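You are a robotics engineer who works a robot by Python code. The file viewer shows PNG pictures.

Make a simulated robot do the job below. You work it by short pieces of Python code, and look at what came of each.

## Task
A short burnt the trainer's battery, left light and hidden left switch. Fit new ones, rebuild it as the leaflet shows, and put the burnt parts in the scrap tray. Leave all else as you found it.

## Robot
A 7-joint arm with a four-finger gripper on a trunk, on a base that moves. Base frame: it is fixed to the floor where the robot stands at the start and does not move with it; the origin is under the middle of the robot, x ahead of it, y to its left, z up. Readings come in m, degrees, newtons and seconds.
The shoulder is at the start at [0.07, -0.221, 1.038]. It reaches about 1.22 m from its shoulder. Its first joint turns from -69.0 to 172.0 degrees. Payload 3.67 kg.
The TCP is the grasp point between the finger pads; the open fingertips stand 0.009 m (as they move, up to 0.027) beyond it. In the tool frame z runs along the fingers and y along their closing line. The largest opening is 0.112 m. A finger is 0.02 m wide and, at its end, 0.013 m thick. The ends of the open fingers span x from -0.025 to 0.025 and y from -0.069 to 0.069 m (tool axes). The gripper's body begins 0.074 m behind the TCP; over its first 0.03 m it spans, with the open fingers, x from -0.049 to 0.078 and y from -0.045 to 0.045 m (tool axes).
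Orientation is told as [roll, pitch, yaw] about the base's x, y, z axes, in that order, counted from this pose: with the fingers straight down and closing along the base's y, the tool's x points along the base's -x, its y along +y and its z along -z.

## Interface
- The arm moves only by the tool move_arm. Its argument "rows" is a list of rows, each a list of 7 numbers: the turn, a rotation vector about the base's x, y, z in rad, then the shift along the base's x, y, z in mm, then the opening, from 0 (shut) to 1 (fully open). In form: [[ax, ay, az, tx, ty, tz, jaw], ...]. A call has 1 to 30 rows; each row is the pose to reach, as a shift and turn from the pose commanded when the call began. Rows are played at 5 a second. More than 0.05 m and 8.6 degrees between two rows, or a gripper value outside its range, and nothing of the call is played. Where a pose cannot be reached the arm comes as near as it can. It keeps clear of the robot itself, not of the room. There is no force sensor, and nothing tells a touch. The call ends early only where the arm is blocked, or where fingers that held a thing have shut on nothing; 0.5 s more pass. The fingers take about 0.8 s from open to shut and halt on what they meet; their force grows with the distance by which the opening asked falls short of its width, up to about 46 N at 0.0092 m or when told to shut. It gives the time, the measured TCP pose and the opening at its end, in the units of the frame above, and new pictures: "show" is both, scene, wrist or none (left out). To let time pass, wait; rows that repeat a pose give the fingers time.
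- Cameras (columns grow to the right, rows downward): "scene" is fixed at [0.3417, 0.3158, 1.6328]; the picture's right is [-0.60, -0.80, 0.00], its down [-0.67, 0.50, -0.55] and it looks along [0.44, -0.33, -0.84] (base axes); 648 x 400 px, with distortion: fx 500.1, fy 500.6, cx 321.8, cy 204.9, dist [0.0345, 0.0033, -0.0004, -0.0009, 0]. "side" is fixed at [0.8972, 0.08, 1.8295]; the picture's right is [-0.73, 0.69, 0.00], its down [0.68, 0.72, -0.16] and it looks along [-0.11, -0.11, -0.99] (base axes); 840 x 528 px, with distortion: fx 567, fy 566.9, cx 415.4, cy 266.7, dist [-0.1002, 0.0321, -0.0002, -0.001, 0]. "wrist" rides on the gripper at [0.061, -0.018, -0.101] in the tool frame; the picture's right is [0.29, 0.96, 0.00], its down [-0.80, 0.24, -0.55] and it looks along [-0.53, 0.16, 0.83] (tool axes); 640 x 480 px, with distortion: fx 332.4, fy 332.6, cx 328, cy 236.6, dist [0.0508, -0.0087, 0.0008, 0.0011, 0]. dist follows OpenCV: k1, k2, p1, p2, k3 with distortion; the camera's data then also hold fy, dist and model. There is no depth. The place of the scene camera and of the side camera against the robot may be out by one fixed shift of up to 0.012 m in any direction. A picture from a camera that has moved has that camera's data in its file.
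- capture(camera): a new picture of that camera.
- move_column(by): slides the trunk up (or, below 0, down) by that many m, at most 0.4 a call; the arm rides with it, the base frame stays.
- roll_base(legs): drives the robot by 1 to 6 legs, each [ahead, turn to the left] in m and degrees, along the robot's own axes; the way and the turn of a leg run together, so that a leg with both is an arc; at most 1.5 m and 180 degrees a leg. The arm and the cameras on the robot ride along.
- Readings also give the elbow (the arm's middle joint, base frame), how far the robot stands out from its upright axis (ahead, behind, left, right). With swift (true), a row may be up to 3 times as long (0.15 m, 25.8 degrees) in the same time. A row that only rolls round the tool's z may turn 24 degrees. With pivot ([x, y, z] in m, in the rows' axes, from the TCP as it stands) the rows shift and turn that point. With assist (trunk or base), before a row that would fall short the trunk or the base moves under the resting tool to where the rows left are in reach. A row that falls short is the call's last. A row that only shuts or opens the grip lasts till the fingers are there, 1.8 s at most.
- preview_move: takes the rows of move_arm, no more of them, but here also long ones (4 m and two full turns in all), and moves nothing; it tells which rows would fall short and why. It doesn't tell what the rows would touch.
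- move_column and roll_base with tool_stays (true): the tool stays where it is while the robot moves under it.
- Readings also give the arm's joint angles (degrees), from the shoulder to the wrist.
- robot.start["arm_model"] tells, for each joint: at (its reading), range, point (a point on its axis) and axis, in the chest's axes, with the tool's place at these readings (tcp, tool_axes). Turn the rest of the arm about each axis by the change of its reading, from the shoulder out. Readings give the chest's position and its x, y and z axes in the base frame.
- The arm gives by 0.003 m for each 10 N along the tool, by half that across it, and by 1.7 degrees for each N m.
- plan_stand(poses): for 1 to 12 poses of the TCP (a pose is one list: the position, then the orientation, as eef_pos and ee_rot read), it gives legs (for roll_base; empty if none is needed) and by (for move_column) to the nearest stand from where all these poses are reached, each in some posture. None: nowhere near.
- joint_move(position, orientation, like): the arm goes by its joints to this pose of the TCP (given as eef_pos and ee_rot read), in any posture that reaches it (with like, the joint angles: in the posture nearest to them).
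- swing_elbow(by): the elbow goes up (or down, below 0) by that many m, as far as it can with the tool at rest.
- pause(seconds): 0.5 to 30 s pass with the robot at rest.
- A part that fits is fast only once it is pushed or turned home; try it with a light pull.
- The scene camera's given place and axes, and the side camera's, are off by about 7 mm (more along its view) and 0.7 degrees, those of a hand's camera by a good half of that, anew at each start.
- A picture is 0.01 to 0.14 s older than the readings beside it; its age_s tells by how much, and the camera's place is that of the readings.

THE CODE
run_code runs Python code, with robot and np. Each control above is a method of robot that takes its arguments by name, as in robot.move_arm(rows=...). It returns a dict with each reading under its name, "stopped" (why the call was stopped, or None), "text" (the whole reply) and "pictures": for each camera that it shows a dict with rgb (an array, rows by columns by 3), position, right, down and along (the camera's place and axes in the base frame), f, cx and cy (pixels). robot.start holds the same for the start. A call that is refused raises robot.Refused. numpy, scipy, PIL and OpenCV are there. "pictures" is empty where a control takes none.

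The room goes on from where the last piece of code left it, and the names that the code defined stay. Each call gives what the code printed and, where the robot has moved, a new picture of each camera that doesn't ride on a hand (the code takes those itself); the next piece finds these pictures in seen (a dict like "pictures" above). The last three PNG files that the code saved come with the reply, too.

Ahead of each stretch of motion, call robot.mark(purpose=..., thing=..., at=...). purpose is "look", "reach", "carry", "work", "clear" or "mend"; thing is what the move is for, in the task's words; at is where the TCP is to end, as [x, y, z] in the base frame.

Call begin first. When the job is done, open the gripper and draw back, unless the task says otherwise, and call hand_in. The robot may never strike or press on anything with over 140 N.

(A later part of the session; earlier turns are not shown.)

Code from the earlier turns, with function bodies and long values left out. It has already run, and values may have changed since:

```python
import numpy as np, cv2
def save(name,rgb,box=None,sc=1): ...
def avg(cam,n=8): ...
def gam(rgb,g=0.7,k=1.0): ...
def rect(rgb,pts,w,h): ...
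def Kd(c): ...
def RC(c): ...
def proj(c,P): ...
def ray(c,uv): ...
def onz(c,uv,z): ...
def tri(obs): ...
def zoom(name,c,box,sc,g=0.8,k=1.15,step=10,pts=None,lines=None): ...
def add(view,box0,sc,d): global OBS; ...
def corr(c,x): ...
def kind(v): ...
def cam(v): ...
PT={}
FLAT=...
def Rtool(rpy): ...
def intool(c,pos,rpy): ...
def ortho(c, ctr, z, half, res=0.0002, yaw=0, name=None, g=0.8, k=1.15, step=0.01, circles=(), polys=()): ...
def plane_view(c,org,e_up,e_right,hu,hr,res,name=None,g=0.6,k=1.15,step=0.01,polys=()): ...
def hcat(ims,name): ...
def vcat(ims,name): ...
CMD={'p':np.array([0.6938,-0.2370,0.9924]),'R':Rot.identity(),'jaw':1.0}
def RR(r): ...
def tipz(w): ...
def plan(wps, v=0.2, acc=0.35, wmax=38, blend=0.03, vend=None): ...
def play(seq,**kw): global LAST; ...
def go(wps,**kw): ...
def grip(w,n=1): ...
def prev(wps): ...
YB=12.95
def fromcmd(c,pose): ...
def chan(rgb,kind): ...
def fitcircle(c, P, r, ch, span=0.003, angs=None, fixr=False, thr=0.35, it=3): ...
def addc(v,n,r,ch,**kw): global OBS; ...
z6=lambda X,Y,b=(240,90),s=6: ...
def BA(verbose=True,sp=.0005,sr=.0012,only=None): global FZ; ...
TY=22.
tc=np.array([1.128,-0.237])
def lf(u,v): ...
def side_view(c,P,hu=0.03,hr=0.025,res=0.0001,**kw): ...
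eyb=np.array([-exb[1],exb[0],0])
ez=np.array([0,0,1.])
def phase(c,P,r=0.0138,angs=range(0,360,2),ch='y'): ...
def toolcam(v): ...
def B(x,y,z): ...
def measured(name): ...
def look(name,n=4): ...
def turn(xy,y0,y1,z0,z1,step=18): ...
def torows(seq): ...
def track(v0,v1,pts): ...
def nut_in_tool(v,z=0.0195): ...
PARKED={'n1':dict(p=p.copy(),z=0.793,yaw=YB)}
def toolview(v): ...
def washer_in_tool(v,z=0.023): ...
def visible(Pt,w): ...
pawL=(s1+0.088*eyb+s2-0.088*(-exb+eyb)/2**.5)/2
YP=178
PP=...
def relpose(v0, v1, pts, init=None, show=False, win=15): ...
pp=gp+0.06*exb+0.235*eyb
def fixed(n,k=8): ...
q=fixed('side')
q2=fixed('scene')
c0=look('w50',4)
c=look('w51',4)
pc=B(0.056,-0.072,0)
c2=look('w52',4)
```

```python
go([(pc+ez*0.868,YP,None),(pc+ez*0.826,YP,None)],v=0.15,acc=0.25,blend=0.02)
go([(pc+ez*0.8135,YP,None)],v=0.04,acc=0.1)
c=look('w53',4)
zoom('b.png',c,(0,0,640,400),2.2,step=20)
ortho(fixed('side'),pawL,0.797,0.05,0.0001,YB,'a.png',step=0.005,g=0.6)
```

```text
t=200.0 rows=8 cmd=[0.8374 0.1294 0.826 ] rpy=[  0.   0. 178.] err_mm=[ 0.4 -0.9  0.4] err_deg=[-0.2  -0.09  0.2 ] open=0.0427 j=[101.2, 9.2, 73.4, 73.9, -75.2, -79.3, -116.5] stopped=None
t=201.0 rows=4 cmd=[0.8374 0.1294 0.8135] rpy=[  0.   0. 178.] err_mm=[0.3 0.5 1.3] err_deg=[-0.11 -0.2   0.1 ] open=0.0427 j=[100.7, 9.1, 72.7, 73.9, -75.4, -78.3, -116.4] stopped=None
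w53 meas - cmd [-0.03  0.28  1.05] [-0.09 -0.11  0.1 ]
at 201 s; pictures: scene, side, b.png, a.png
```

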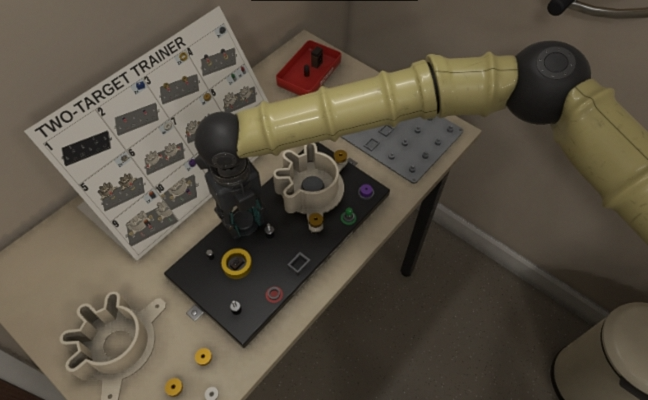

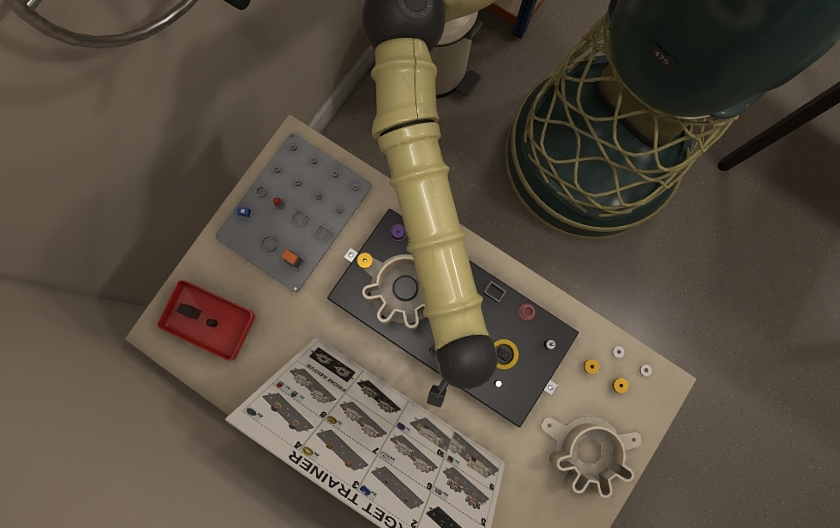

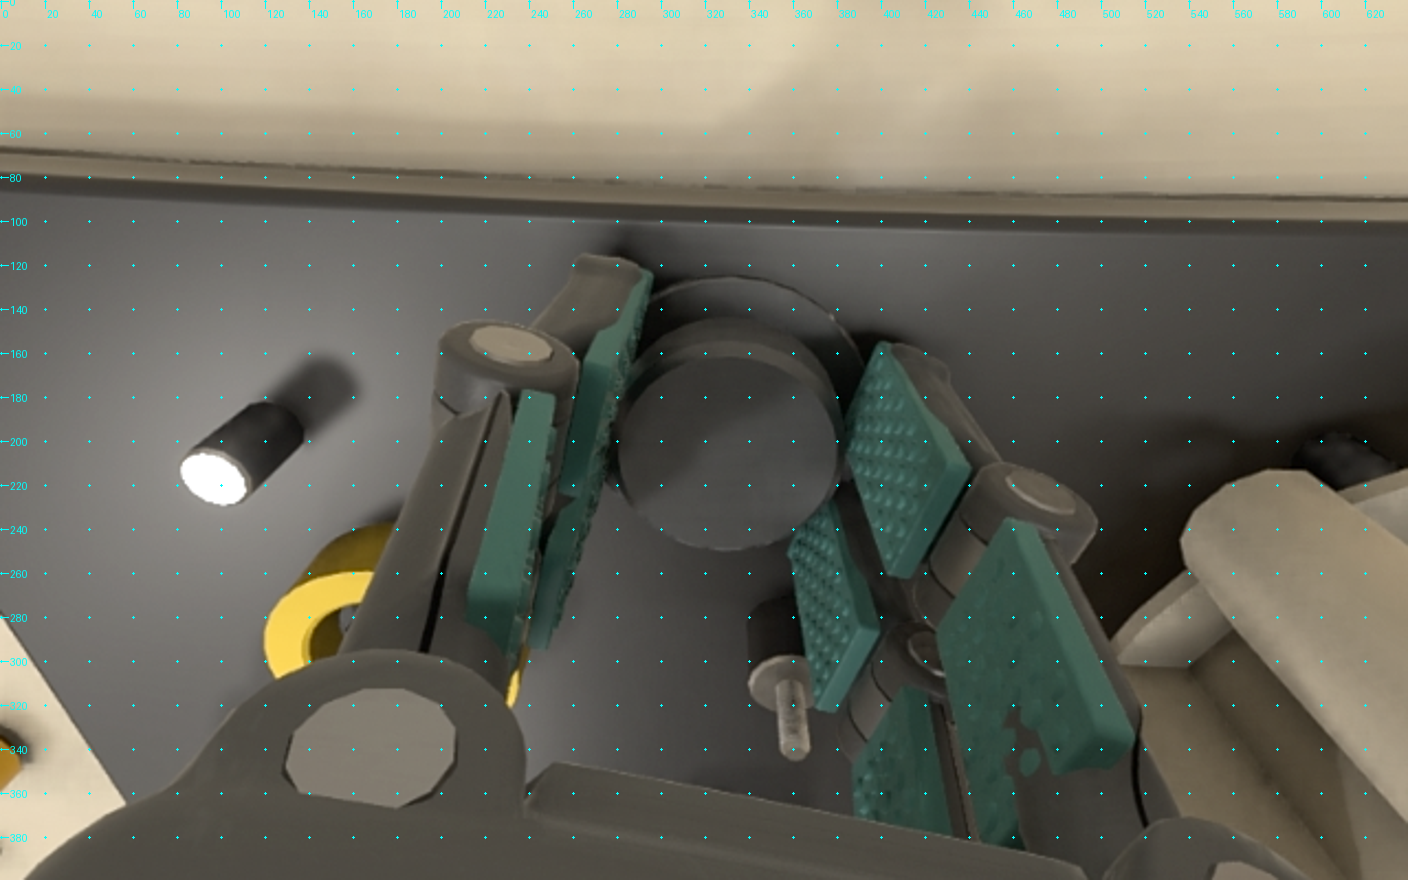

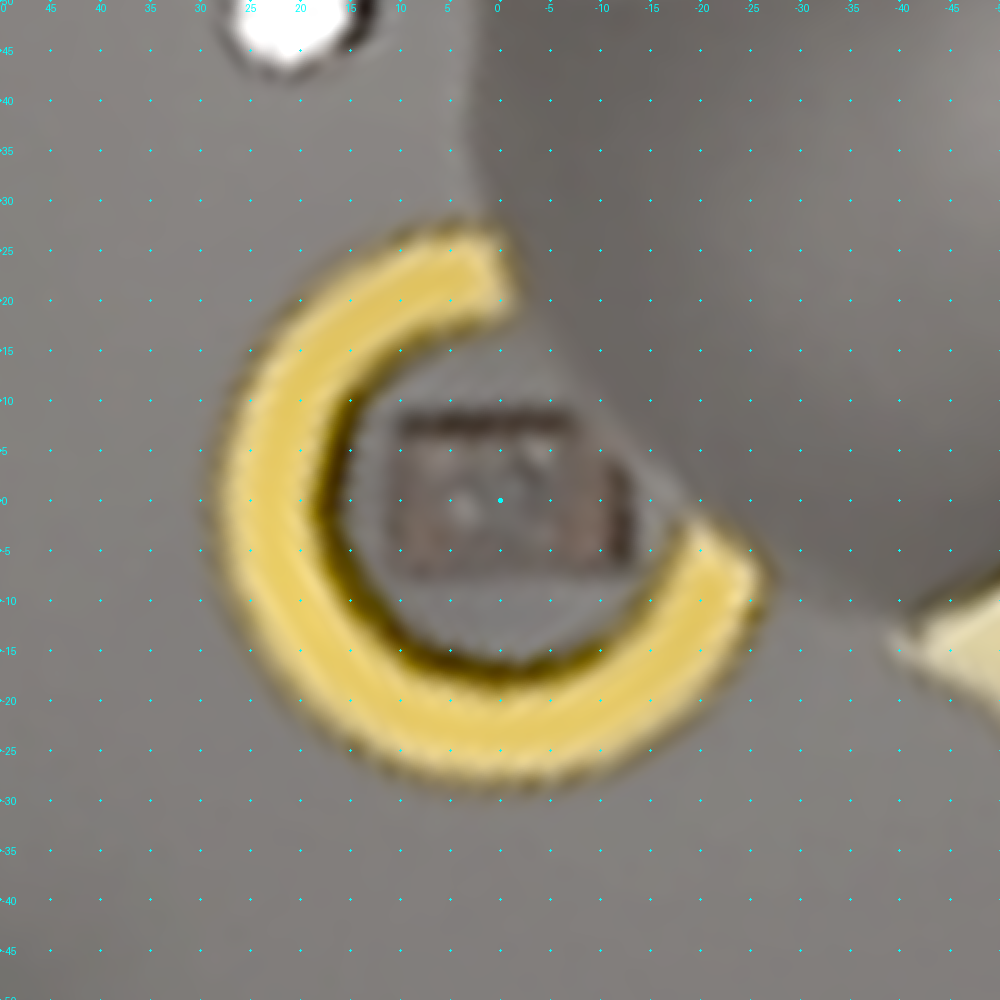

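```python
robot.mark(purpose='clear',thing='cap over the left switch',at=list(pc+ez*0.85))
grip(0.052)
c0=look('w54',4)
PARKED['cap']=dict(p=pc.copy(),z=0.8145,yaw=YP)
go([(pc+ez*0.84,YP,None)],v=0.12,acc=0.3)
robot.mark(purpose='reach',thing='ring round the left switch',at=list(pawL+ez*0.812))
go([(pc+ez*0.862,YP,0.056),(pawL+ez*0.862,YP,0.067),(pawL+ez*0.845,YP,0.067)],v=0.15,blend=0.02)
c=look('w55',6)
hcat([zoom(None,q,(240,90,420,280),4,g=0.6) for q in (cam('w53'),c0)],'b.png')
zoom('a.png',c,(240,90,420,250),7,g=0.6)
for z in(0.797,0.799,0.801): print(fitcircle(c,pawL+ez*z,0.0275,'y',angs=range(90,270,5)))
```

```text
t=201.6 rows=1 cmd=[0.8374 0.1294 0.8135] rpy=[  0.   0. 178.] err_mm=[ 0.5 -1.3  0.3] err_deg=[-0.1 -0.1  0.2] open=0.052 j=[100.7, 9.1, 72.7, 73.9, -75.4, -78.3, -116.5] stopped=None
w54 meas - cmd [ 0.11 -0.84  0.44] [-0.09 -0.04  0.15]
t=202.7 rows=3 cmd=[0.8374 0.1294 0.84  ] rpy=[  0.   0. 178.] err_mm=[0.6 0.8 0.2] err_deg=[-0.1 -0.1  0.2] open=0.052 j=[102.1, 9.3, 73.7, 73.9, -74.5, -79.9, -116.6] stopped=None
t=204.5 rows=7 cmd=[0.7667 0.187  0.845 ] rpy=[  0.   0. 178.] err_mm=[-1.5 -0.9 -0.4] err_deg=[-0.1 -0.1 -0. ] open=0.0666 j=[103.6, 6.8, 74.4, 81.2, -74.4, -78.7, -107.1] stopped=None
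w55 meas - cmd [-0.8  -0.17  0.56] [-0.08 -0.09  0.09]
(array([0.7649, 0.1864, 0.797 ]), np.float64(0.027398120819367523), 36, 3.6605044865929e-05)
(array([0.7657, 0.1866, 0.799 ]), np.float64(0.027034079387996714), 36, 3.645057816760444e-05)
(array([0.7666, 0.1869, 0.801 ]), np.float64(0.026674742614431177), 36, 3.759292262417446e-05)
at 204 s; pictures: scene, side, b.png, a.png
```

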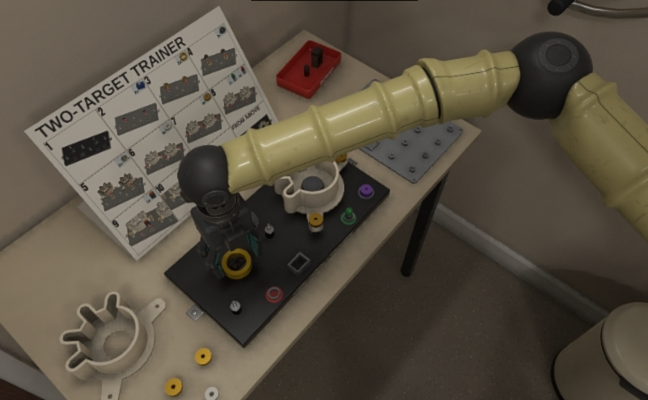

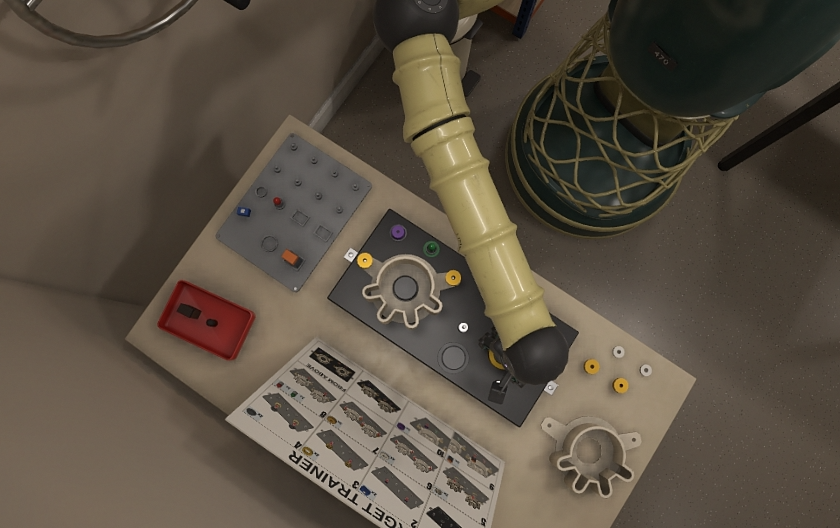

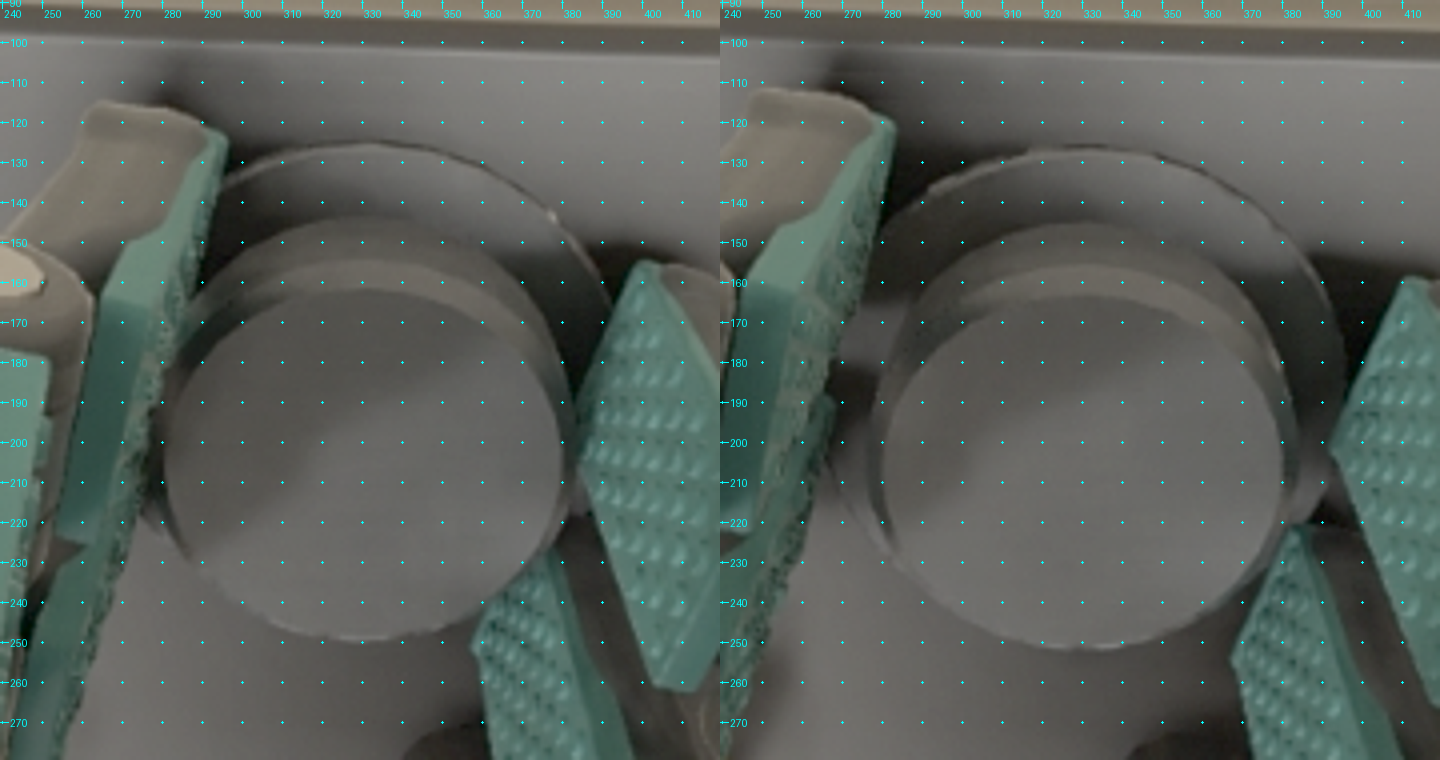

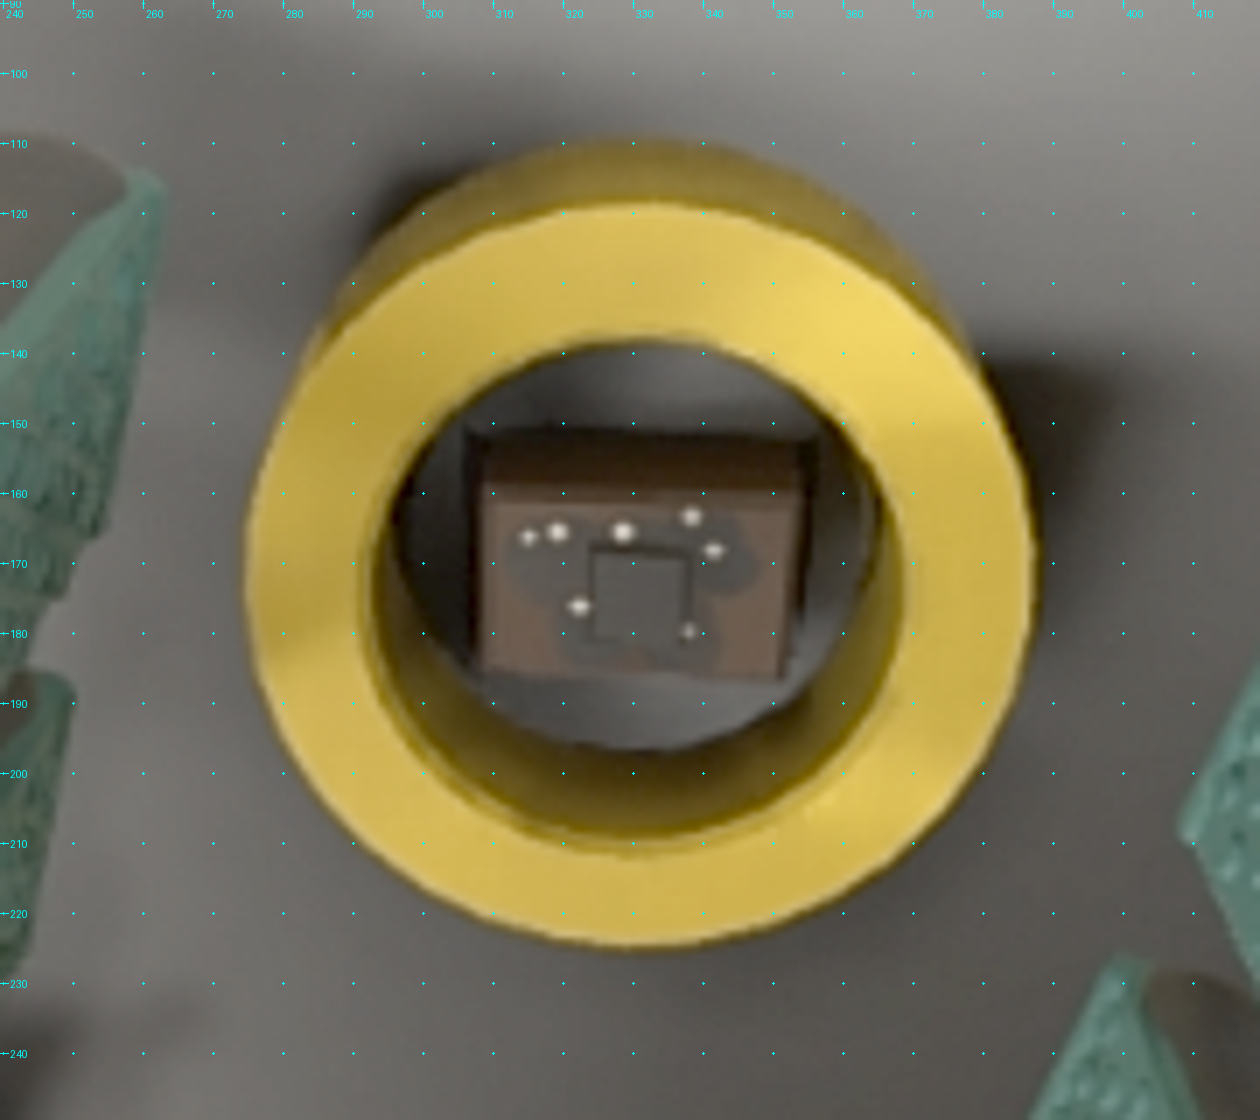

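```python
go([(pawL+ez*0.8135,YP,None)],v=0.07,acc=0.15)
c0=look('w56',4)
grip(0.049)
c=look('w57',4)
pr=B(0.003,0.066,0)
robot.mark(purpose='carry',thing='ring round the left switch',at=list(pr+ez*0.813))
play([(pawL+ez*(0.8135+dz),CMD['R'],CMD['jaw']) for dz in (.002,.006,.013,.022,.03,.034)])
c2=look('w58',4)
hcat([zoom(None,q,(240,100,420,290),2.8,g=0.6) for q in (c0,c,c2)],'a.png')
```

```text
t=205.9 rows=5 cmd=[0.7667 0.187  0.8135] rpy=[  0.   0. 178.] err_mm=[-0.2 -1.2 -0.7] err_deg=[-0.1 -0.1 -0. ] open=0.0666 j=[101.8, 6.6, 73.3, 81.3, -75.9, -77.0, -106.8] stopped=None
w56 meas - cmd [ 0.06 -0.5  -0.29] [-0.07 -0.1   0.07]
t=206.4 rows=1 cmd=[0.7667 0.187  0.8135] rpy=[  0.   0. 178.] err_mm=[-0.2 -1.3 -0.8] err_deg=[-0.1 -0.1 -0. ] open=0.0529 j=[101.8, 6.6, 73.3, 81.3, -75.9, -76.9, -106.8] stopped=None
w57 meas - cmd [ 0.06 -0.6  -0.4 ] [-0.06 -0.1   0.07]
t=207.9 rows=6 cmd=[0.7667 0.187  0.8475] rpy=[  0.   0. 178.] err_mm=[ 0.9 -0.9 -0.5] err_deg=[-0.1 -0.1 -0. ] open=0.0529 j=[104.2, 6.8, 73.9, 81.2, -73.7, -78.3, -107.4] stopped=None
w58 meas - cmd [ 0.68 -0.83 -0.26] [-0.03 -0.11  0.08]
at 208 s; pictures: scene, side, a.png
```

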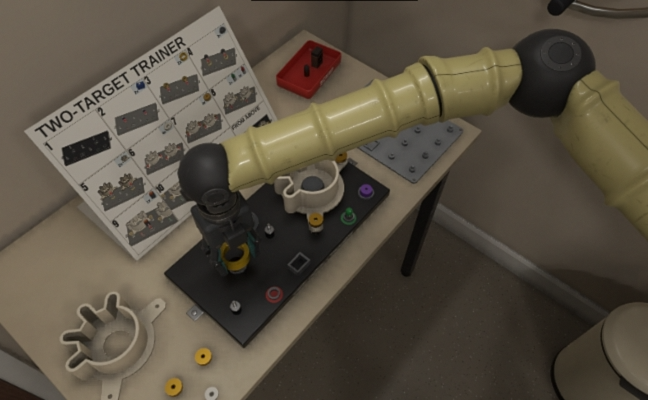

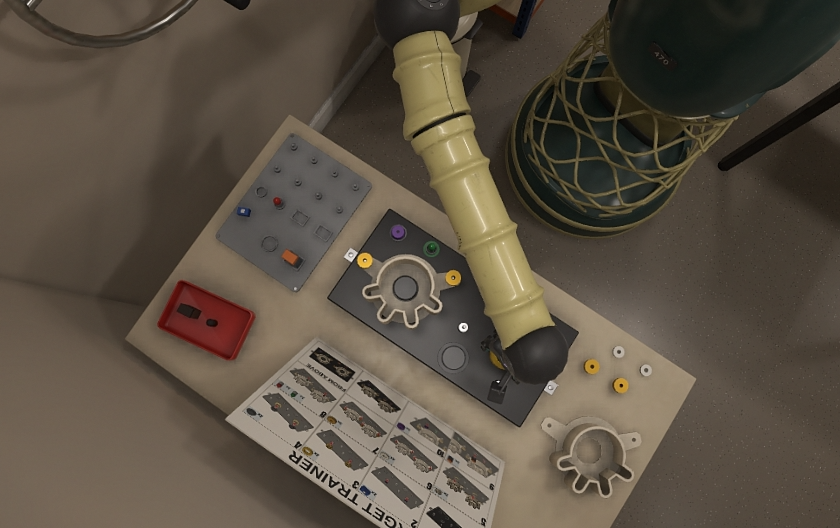

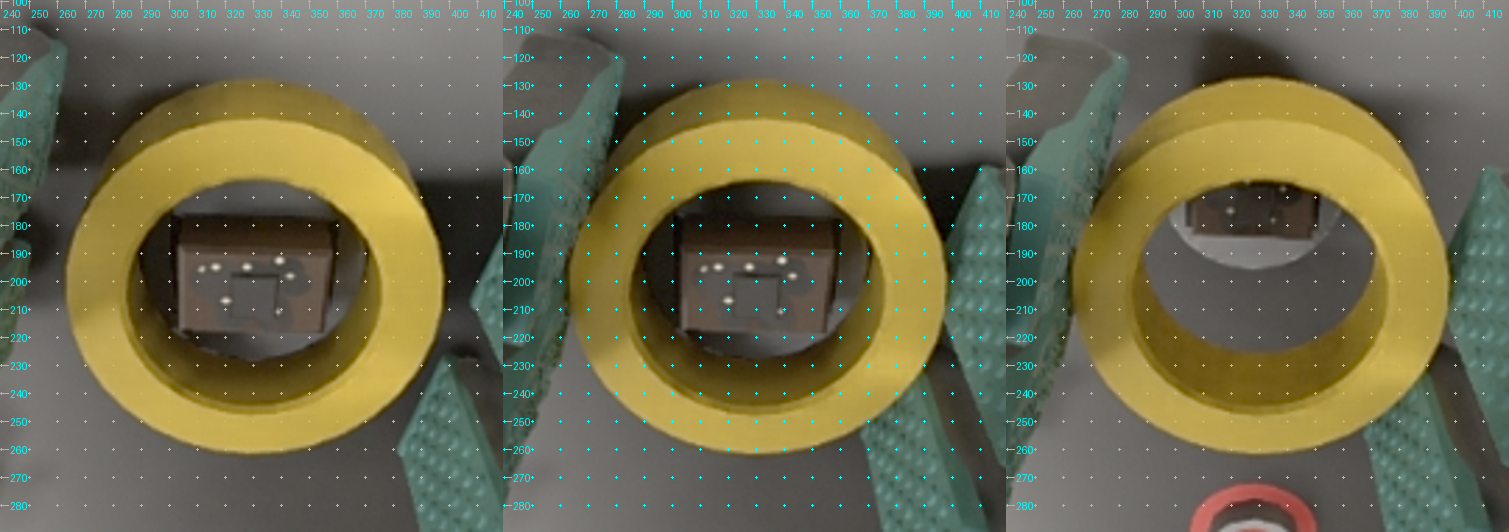

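```python
go([(pr+ez*0.848,YP,None),(pr+ez*0.824,YP,None)],v=0.15,acc=0.25,blend=0.012)
go([(pr+ez*0.8127,YP,None)],v=0.04,acc=0.1)
robot.mark(purpose='clear',thing='ring round the left switch',at=list(pr+ez*0.85))
grip(0.063)
c0=look('w59',5)
PARKED['ring']=dict(p=pr.copy(),z=0.8132,yaw=YP)
go([(pr+ez*0.842,YP,None)],v=0.12,acc=0.3)
robot.mark(purpose='reach',thing='burnt left switch',at=list(pawL+ez*0.814))
go([(pr+ez*0.868-0.005*eyb,YP,0.058),(pawL+ez*0.868,103,0.03),(pawL+ez*0.842,103,0.028)],v=0.15,blend=0.013)
c=look('w60',6)
zoom('b.png',c0,(400,80,600,260),6,g=0.6)
zoom('a.png',c,(270,110,400,230),9,g=0.6)
```

```text
t=209.6 rows=7 cmd=[0.7549 0.252  0.824 ] rpy=[  0.   0. 178.] err_mm=[1.  0.2 0.3] err_deg=[-0.2   0.01  0.  ] open=0.0529 j=[102.1, 0.1, 74.1, 76.1, -74.3, -77.9, -105.5] stopped=None
t=210.7 rows=4 cmd=[0.7549 0.252  0.8127] rpy=[  0.   0. 178.] err_mm=[-0.3 -0.6  0.9] err_deg=[-0.1 -0.1 -0. ] open=0.0529 j=[101.7, 0.0, 73.4, 76.3, -74.5, -77.0, -105.3] stopped=None
t=211.7 rows=1 cmd=[0.7549 0.252  0.8127] rpy=[  0.   0. 178.] err_mm=[ 0.  -1.   0.6] err_deg=[-0.1 -0.1 -0. ] open=0.0631 j=[101.7, 0.0, 73.4, 76.3, -74.5, -77.0, -105.3] stopped=None
w59 meas - cmd [ 0.7  -0.41  0.77] [-0.04 -0.07  0.05]
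t=213.0 rows=4 cmd=[0.7549 0.252  0.842 ] rpy=[  0.   0. 178.] err_mm=[-0.4  0.4  0.9] err_deg=[-0.1 -0.1 -0. ] open=0.0629 j=[103.0, 0.3, 74.9, 76.2, -73.8, -78.8, -105.5] stopped=None
t=216.2 rows=14 cmd=[0.7667 0.187  0.842 ] rpy=[  0.   0. 103.] err_mm=[-0.5  0.1 -0.7] err_deg=[0.19 0.04 0.  ] open=0.0284 j=[108.1, 5.2, 67.6, 81.1, -68.0, -73.4, -33.9] stopped=None
w60 meas - cmd [-0.1   0.04 -0.17] [0.13 0.05 0.01]
at 216 s; pictures: scene, side, b.png, a.png
```

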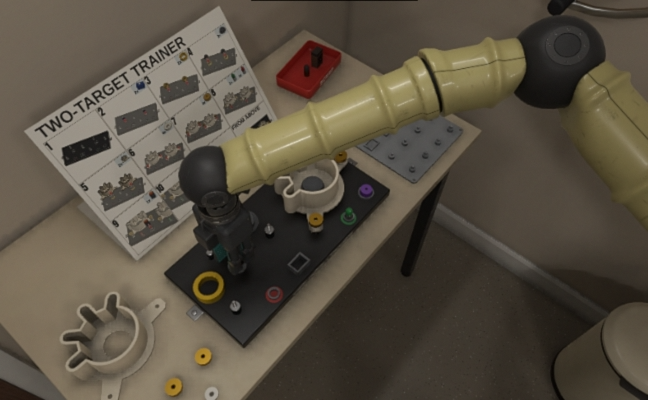

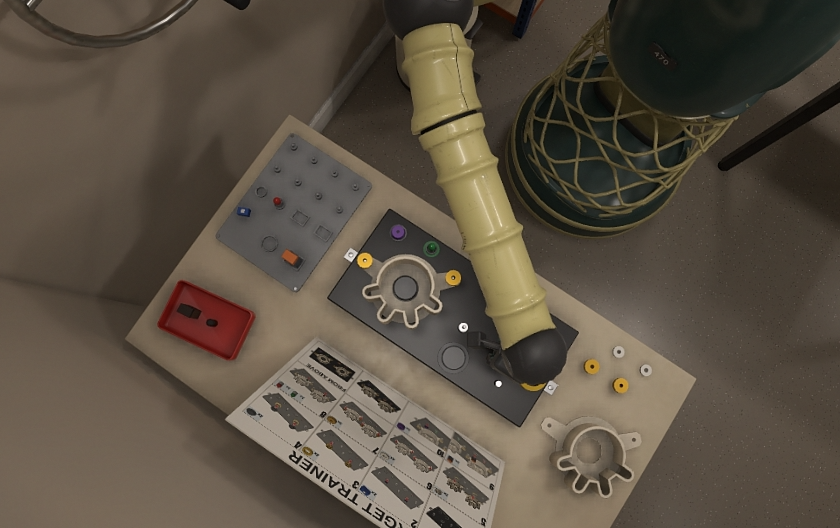

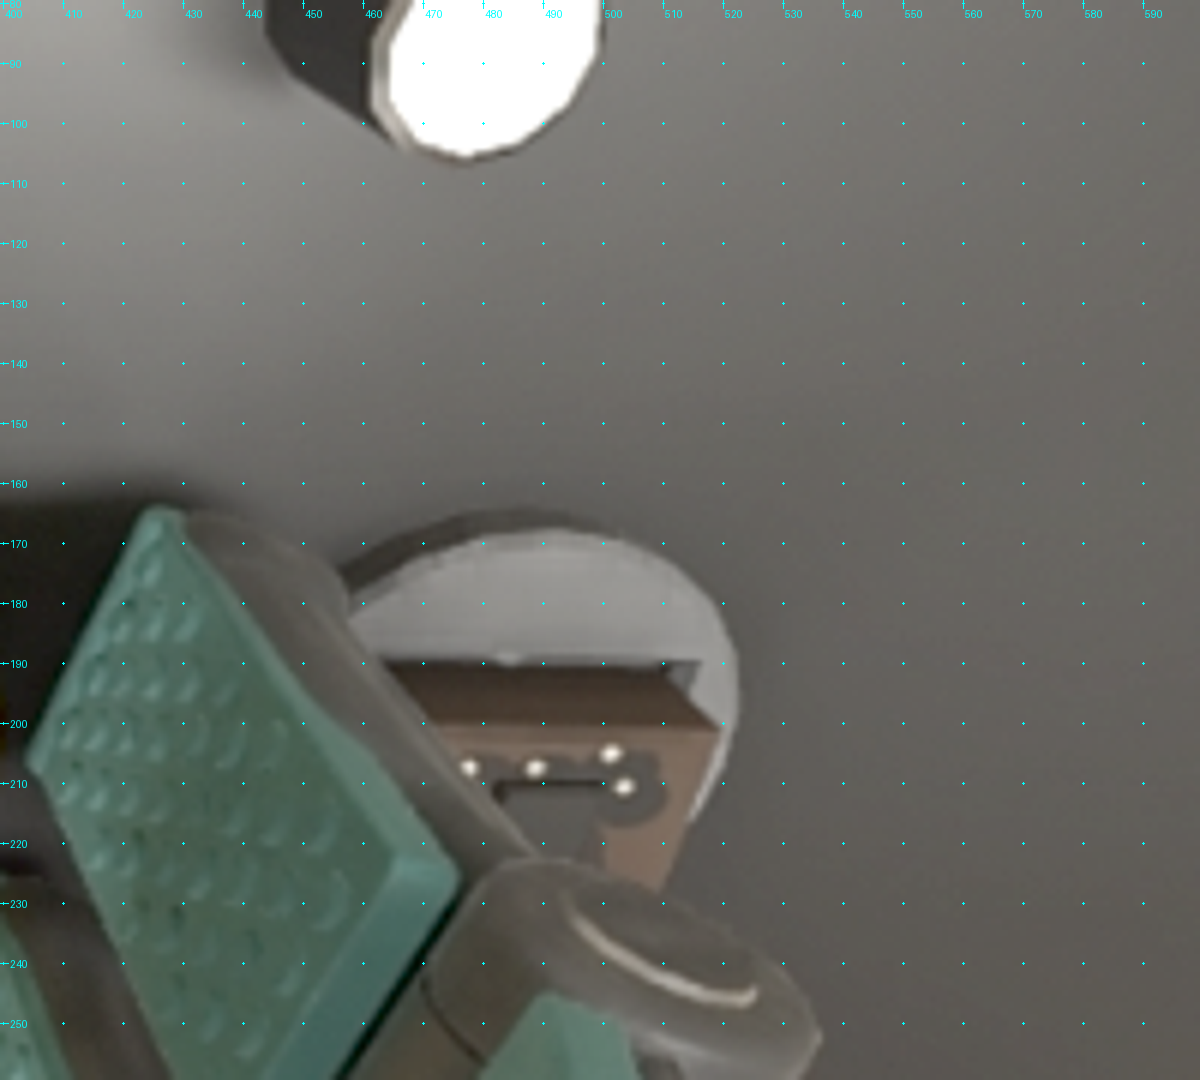

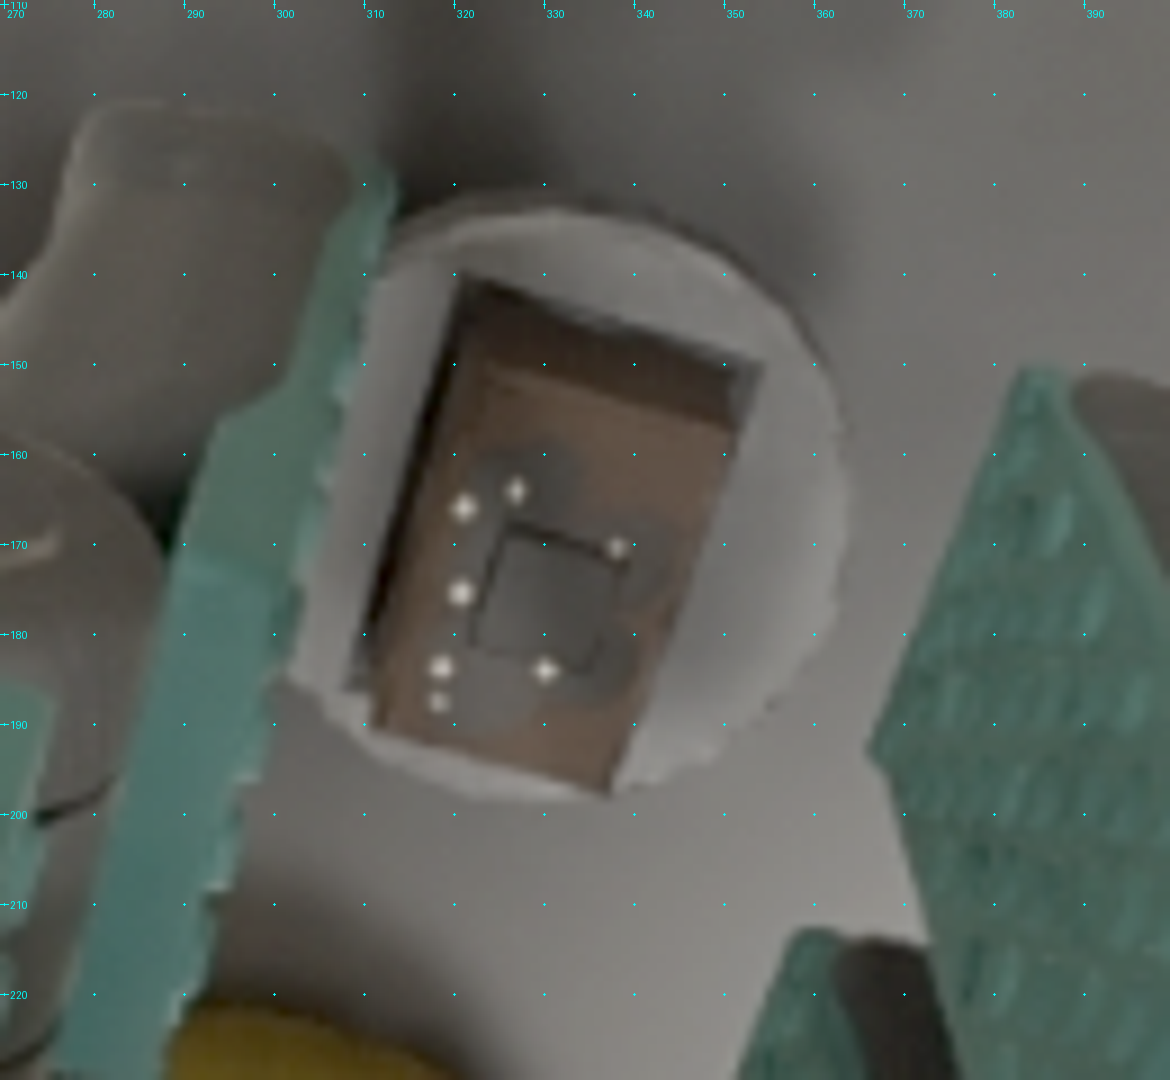

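```python
add('w60',(270,110),9,dict(dA=(464,508),dB=(517,490),dC=(461,593),pk1=(463,268),sw2=(738,437),sw3=(611,797),sw4=(370,727)))
add('w59',(400,80),6,dict(dA=(611,753),dB=(624,787),dC=(536,767),pk1=(703,660),sw1=(720,730)))
add('w55',(240,90),7,dict(dA=(692,517),dB=(714,550),dC=(623,531),sw1=(800,503),sw2=(783,678),sw3=(481,669),sw4=(484,495),pk1=(821,437)))
addc('w49','rring',0.0156,'r',angs=range(-100,100,5)); addc('w49','nRL',0.0138,'y',angs=range(160,340,5))
addc('w41','nRL',0.0138,'y',angs=range(100,300,5)); addc('w44','nRL',0.0138,'y',angs=range(160,330,5)); addc('w55','rring',0.0156,'r',angs=range(-100,100,5))
addc('w60','rring',0.0156,'r',angs=range(-120,70,5)); addc('w59','rring',0.0156,'r',angs=range(-40,60,5),fixr=True) if False else None
FLAT.append(['sw1','sw2','sw3','sw4'])
BA(sp=.0004,sr=.001,only=['dA','dB','dC','pk1','sw1','sw2','sw3','sw4','rring','nRL','nLL','nLR','sww','nbat','pBL','pBR'])
sw=np.array([PT[f'sw{i}'] for i in(1,2,3,4)]); print(sw.mean(0),np.linalg.norm(sw-np.roll(sw,1,0),axis=1),pawL)
```

```text
w49 rring d [-0.87  0.03] r 15.61 40 0.04 [328.1 279.6]
w49 nRL d [-0.27 -2.08] r 13.6 21 0.07 [607.2 301.5]
w41 nRL d [0.93 0.07] r 13.72 40 0.12 [496.   62.9]
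w44 nRL d [-0.7  -0.67] r 13.53 22 0.1 [540.4 290.4]
w55 rring d [-1.61 -0.07] r 15.58 40 0.04 [329.9 292.3]
w60 rring d [ 0.04 -0.15] r 15.42 38 0.04 [491.7 204.1]
cost 56.97334486198927 198 FZ [0.3151 0.3544 0.473 ]
sc [2.7596 0.5879 1.3867] [ 0.0428 -0.3207  0.2257] +- [2.6376 2.4729 1.8874]
sd [ 3.4917 -1.6724 -4.876 ] [-0.3399 -0.2605  0.177 ] +- [3.5312 3.5527 1.7517]
w [-1.0258 -0.056  -2.9584] [ 0.1505  0.1551 -0.0089] +- [0.286  0.6218 0.9654]
w0 [-0.06  0.12  0.13] [ 0.031  0.01  -0.003]; w1 [-0.11 -0.48  0.92] [0.003 0.006 0.025]; w10 [-0.27  0.61  0.02] [ 0.005 -0.039 -0.01 ]; w12 [-0.03  0.13 -0.1 ] [-0.01  -0.004 -0.008]; w2 [-0.02  0.26  0.05] [ 0.006 -0.017 -0.034]; w29 [ 0.2  -0.22  0.11] [0.019 0.006 0.001]; w4 [ 0.28 -0.11  0.06] [0.021 0.004 0.038]; w41 [-0.49 -0.08  0.2 ] [ 0.012 -0.026 -0.019]; w44 [ 0.31  0.05 -0.25] [-0.023 -0.001  0.014]; w49 [-0.4   0.01 -0.92] [-0.021  0.031  0.005]; w55 [ 0.63  0.06 -0.28] [-0.04  -0.009  0.003]; w59 [-0.05 -0.1   0.06] [ 0.004 -0.005 -0.005]; w60 [-0.2   0.18 -0.04] [ 0.014 -0.003 -0.004]; w7 [-0.06 -0.48 -0.08] [-0.019  0.022 -0.   ]; 
dA [0.7731 0.1846 0.7962] [0.3 0.2 1.2] w60:[-0.  -0.1] w59:[ 0. -0.] w55:[-0.1  0.1]
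dB [0.7711 0.1825 0.7961] [0.3 0.2 1.2] w60:[0.1 0.1] w59:[ 0.1 -0.3] w55:[0.  0.3]
dC [0.7709 0.1889 0.7962] [0.3 0.2 1.2] w60:[-0.  0.] w59:[-0.  -0.1] w55:[0.  0.1]
nLL [0.6922 0.2338 0.826 ] [0.3 0.3 1.1] sd:[-0.1  0.2] sc:[0.  0.1] w1:[ 0.1 -0.3] w4:[ 0.3 -0.2] w2:[-0.1  0.3] w29:[-0.   0.2]
nLR [0.7866 0.1011 0.8262] [0.3 0.2 1.1] sd:[-0.   0.2] sc:[0.1 0.1] w1:[0.1 0.1] w7:[-0.  -0.1] w12:[-0.  0.]
nRL [0.7405 0.0241 0.8264] [0.2 0.3 1.1] sd:[-0.1 -0. ] sc:[ 0.1 -0.1] w0:[-0.  0.] w1:[-0.5  0.1] w4:[-0.1  0.2] w2:[ 0.1 -0.1] w49:[-0.4 -0.1] w41:[0.2 0.1] w44:[ 0.  -0.2]
nbat [ 0.9304 -0.2112  0.8097] [0.8 0.6 1.4] sd:[-0.2 -0.3] sc:[-0.1  0.4] w0:[0.  0.2]
pBL [ 0.9647 -0.1701  0.7651] [0.8 0.7 1.4] sd:[0.1 0.1] sc:[0.1 0.2] w0:[-0.2  0.1]
pBR [ 1.0067 -0.3521  0.7651] [1.  1.  1.4] sd:[-0.1 -0. ] sc:[-0.1  0.1]
pk1 [0.7779 0.1762 0.7872] [0.3 0.2 1.2] w60:[0.1 0. ] w59:[0.1 0. ] w55:[-0.  -0.1]
rring [0.678  0.1633 0.7813] [0.2 0.2 1.1] sd:[-0.1  0.4] sc:[0.1 0.2] w1:[-0. -0.] w4:[-0.2  0. ] w2:[ 0.1 -0.2] w7:[ 0.  -0.1] w10:[0.3 0. ] w49:[ 0.5 -0. ] w55:[ 0.1 -0.2] w60:[-0.1  0.1]
sw1 [0.7757 0.1775 0.7947] [0.3 0.3 1.2] w59:[-0.1  0.4] w55:[ 0.1 -0.6]
sw2 [0.7624 0.1747 0.7947] [0.3 0.3 1.2] w60:[-0.2 -0.1] w55:[-0.   0.3]
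sw3 [0.7575 0.196  0.7947] [0.3 0.3 1.2] w60:[-0.3 -0.2] w55:[-0.1  0.3]
sw4 [0.7709 0.1988 0.7949] [0.3 0.3 1.2] w60:[0.6 0.2] w55:[ 0.1 -0.7]
sww [ 0.9386 -0.35    0.7808] [1.  0.9 1.6] sd:[0.3 0.1] sc:[-0.2  0.3] w0:[-0.6  0.2]
[0.7666 0.1868 0.7947] [0.0218 0.0136 0.0218 0.0136] [0.7667 0.187  0.    ]
at 216 s; pictures: none, as the robot has not moved
```

```python
sk=np.array([0.7666,0.1869,0])
go([(sk+ez*0.816,103,None)],v=0.07,acc=0.15)
c0=look('w61',4)
grip(0.006)
c=look('w62',4)
robot.mark(purpose='work',thing='burnt left switch',at=list(sk+ez*0.87))
play([(sk+ez*(0.816+dz),CMD['R'],CMD['jaw']) for dz in (.002,.005,.009,.014,.024,.038,.05,.0555)])
c2=look('w63',5)
hcat([zoom(None,q,(285,115,385,245),5,g=0.55) for q in (c0,c,c2)],'a.png')
```

```text
t=217.5 rows=5 cmd=[0.7666 0.1869 0.816 ] rpy=[  0.   0. 103.] err_mm=[-0.4 -0.3  0.4] err_deg=[0.19 0.04 0.  ] open=0.0284 j=[107.0, 4.8, 66.2, 81.2, -68.6, -71.5, -33.8] stopped=None
w61 meas - cmd [ 0.63  0.22 -0.01] [0.15 0.05 0.05]
t=218.3 rows=1 cmd=[0.7666 0.1869 0.816 ] rpy=[  0.   0. 103.] err_mm=[-0.5 -0.5  0.4] err_deg=[ 0.22 -0.05 -0.  ] open=0.014 j=[107.1, 4.8, 66.1, 81.3, -68.7, -71.4, -33.7] stopped=None
w62 meas - cmd [ 0.48  0.04 -0.07] [ 0.17 -0.02  0.05]
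t=220.3 rows=8 cmd=[0.7666 0.1869 0.8715] rpy=[  0.   0. 103.] err_mm=[-0.3 -0.1 -0.6] err_deg=[0.19 0.04 0.  ] open=0.014 j=[109.8, 5.5, 68.6, 80.9, -66.6, -75.0, -34.5] stopped=None
w63 meas - cmd [ 0.12 -0.26 -0.22] [0.16 0.03 0.  ]
at 220 s; pictures: scene, side, a.png
```

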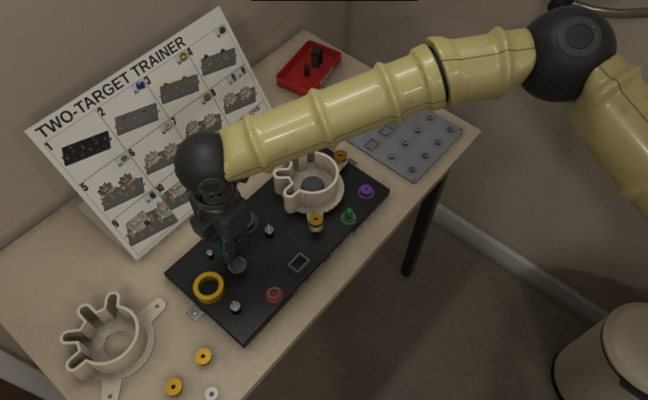

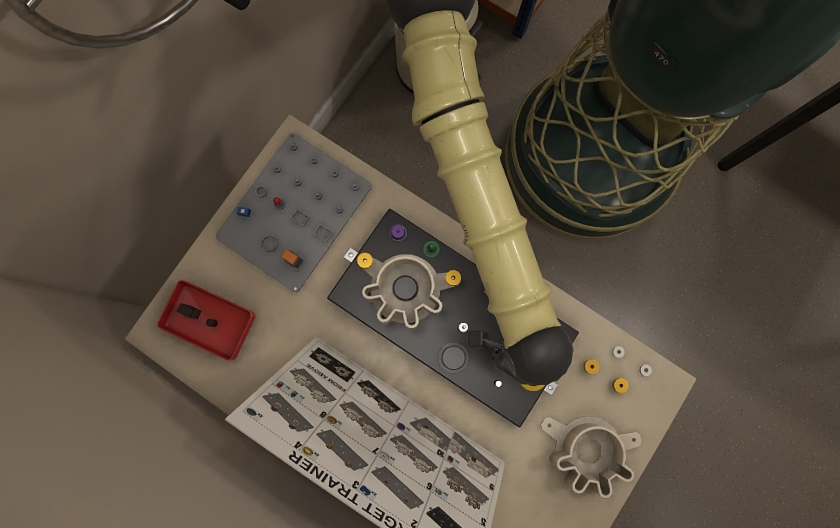

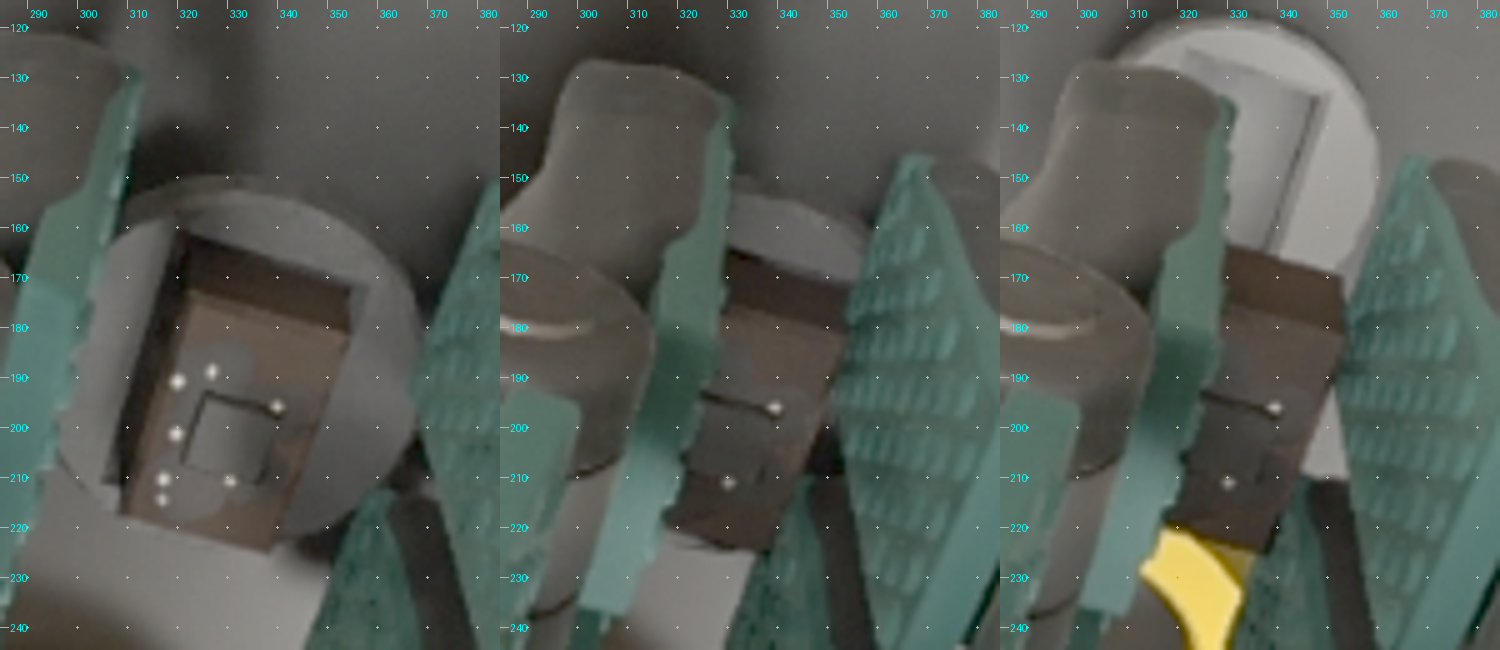

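```python
q=fixed('side'); q2=fixed('scene')
hcat([ortho(cam('w11'),tc,0.791,(0.07,0.1),0.0003,TY),ortho(cam('w11'),tc,0.763,(0.07,0.1),0.0003,TY)],'a.png')
hcat([ortho(q,tc,0.789,(0.07,0.1),0.0003,TY),ortho(q2,tc,0.789,(0.07,0.1),0.0003,TY)],'b.png')
hcat([ortho(k,PT['sww'],0.7785,0.025,0.0001,36,step=0.005) for k in (q,cam('w0'),q2)],'c.png')
```

```text
at 220 s; pictures: a.png, b.png, c.png
```

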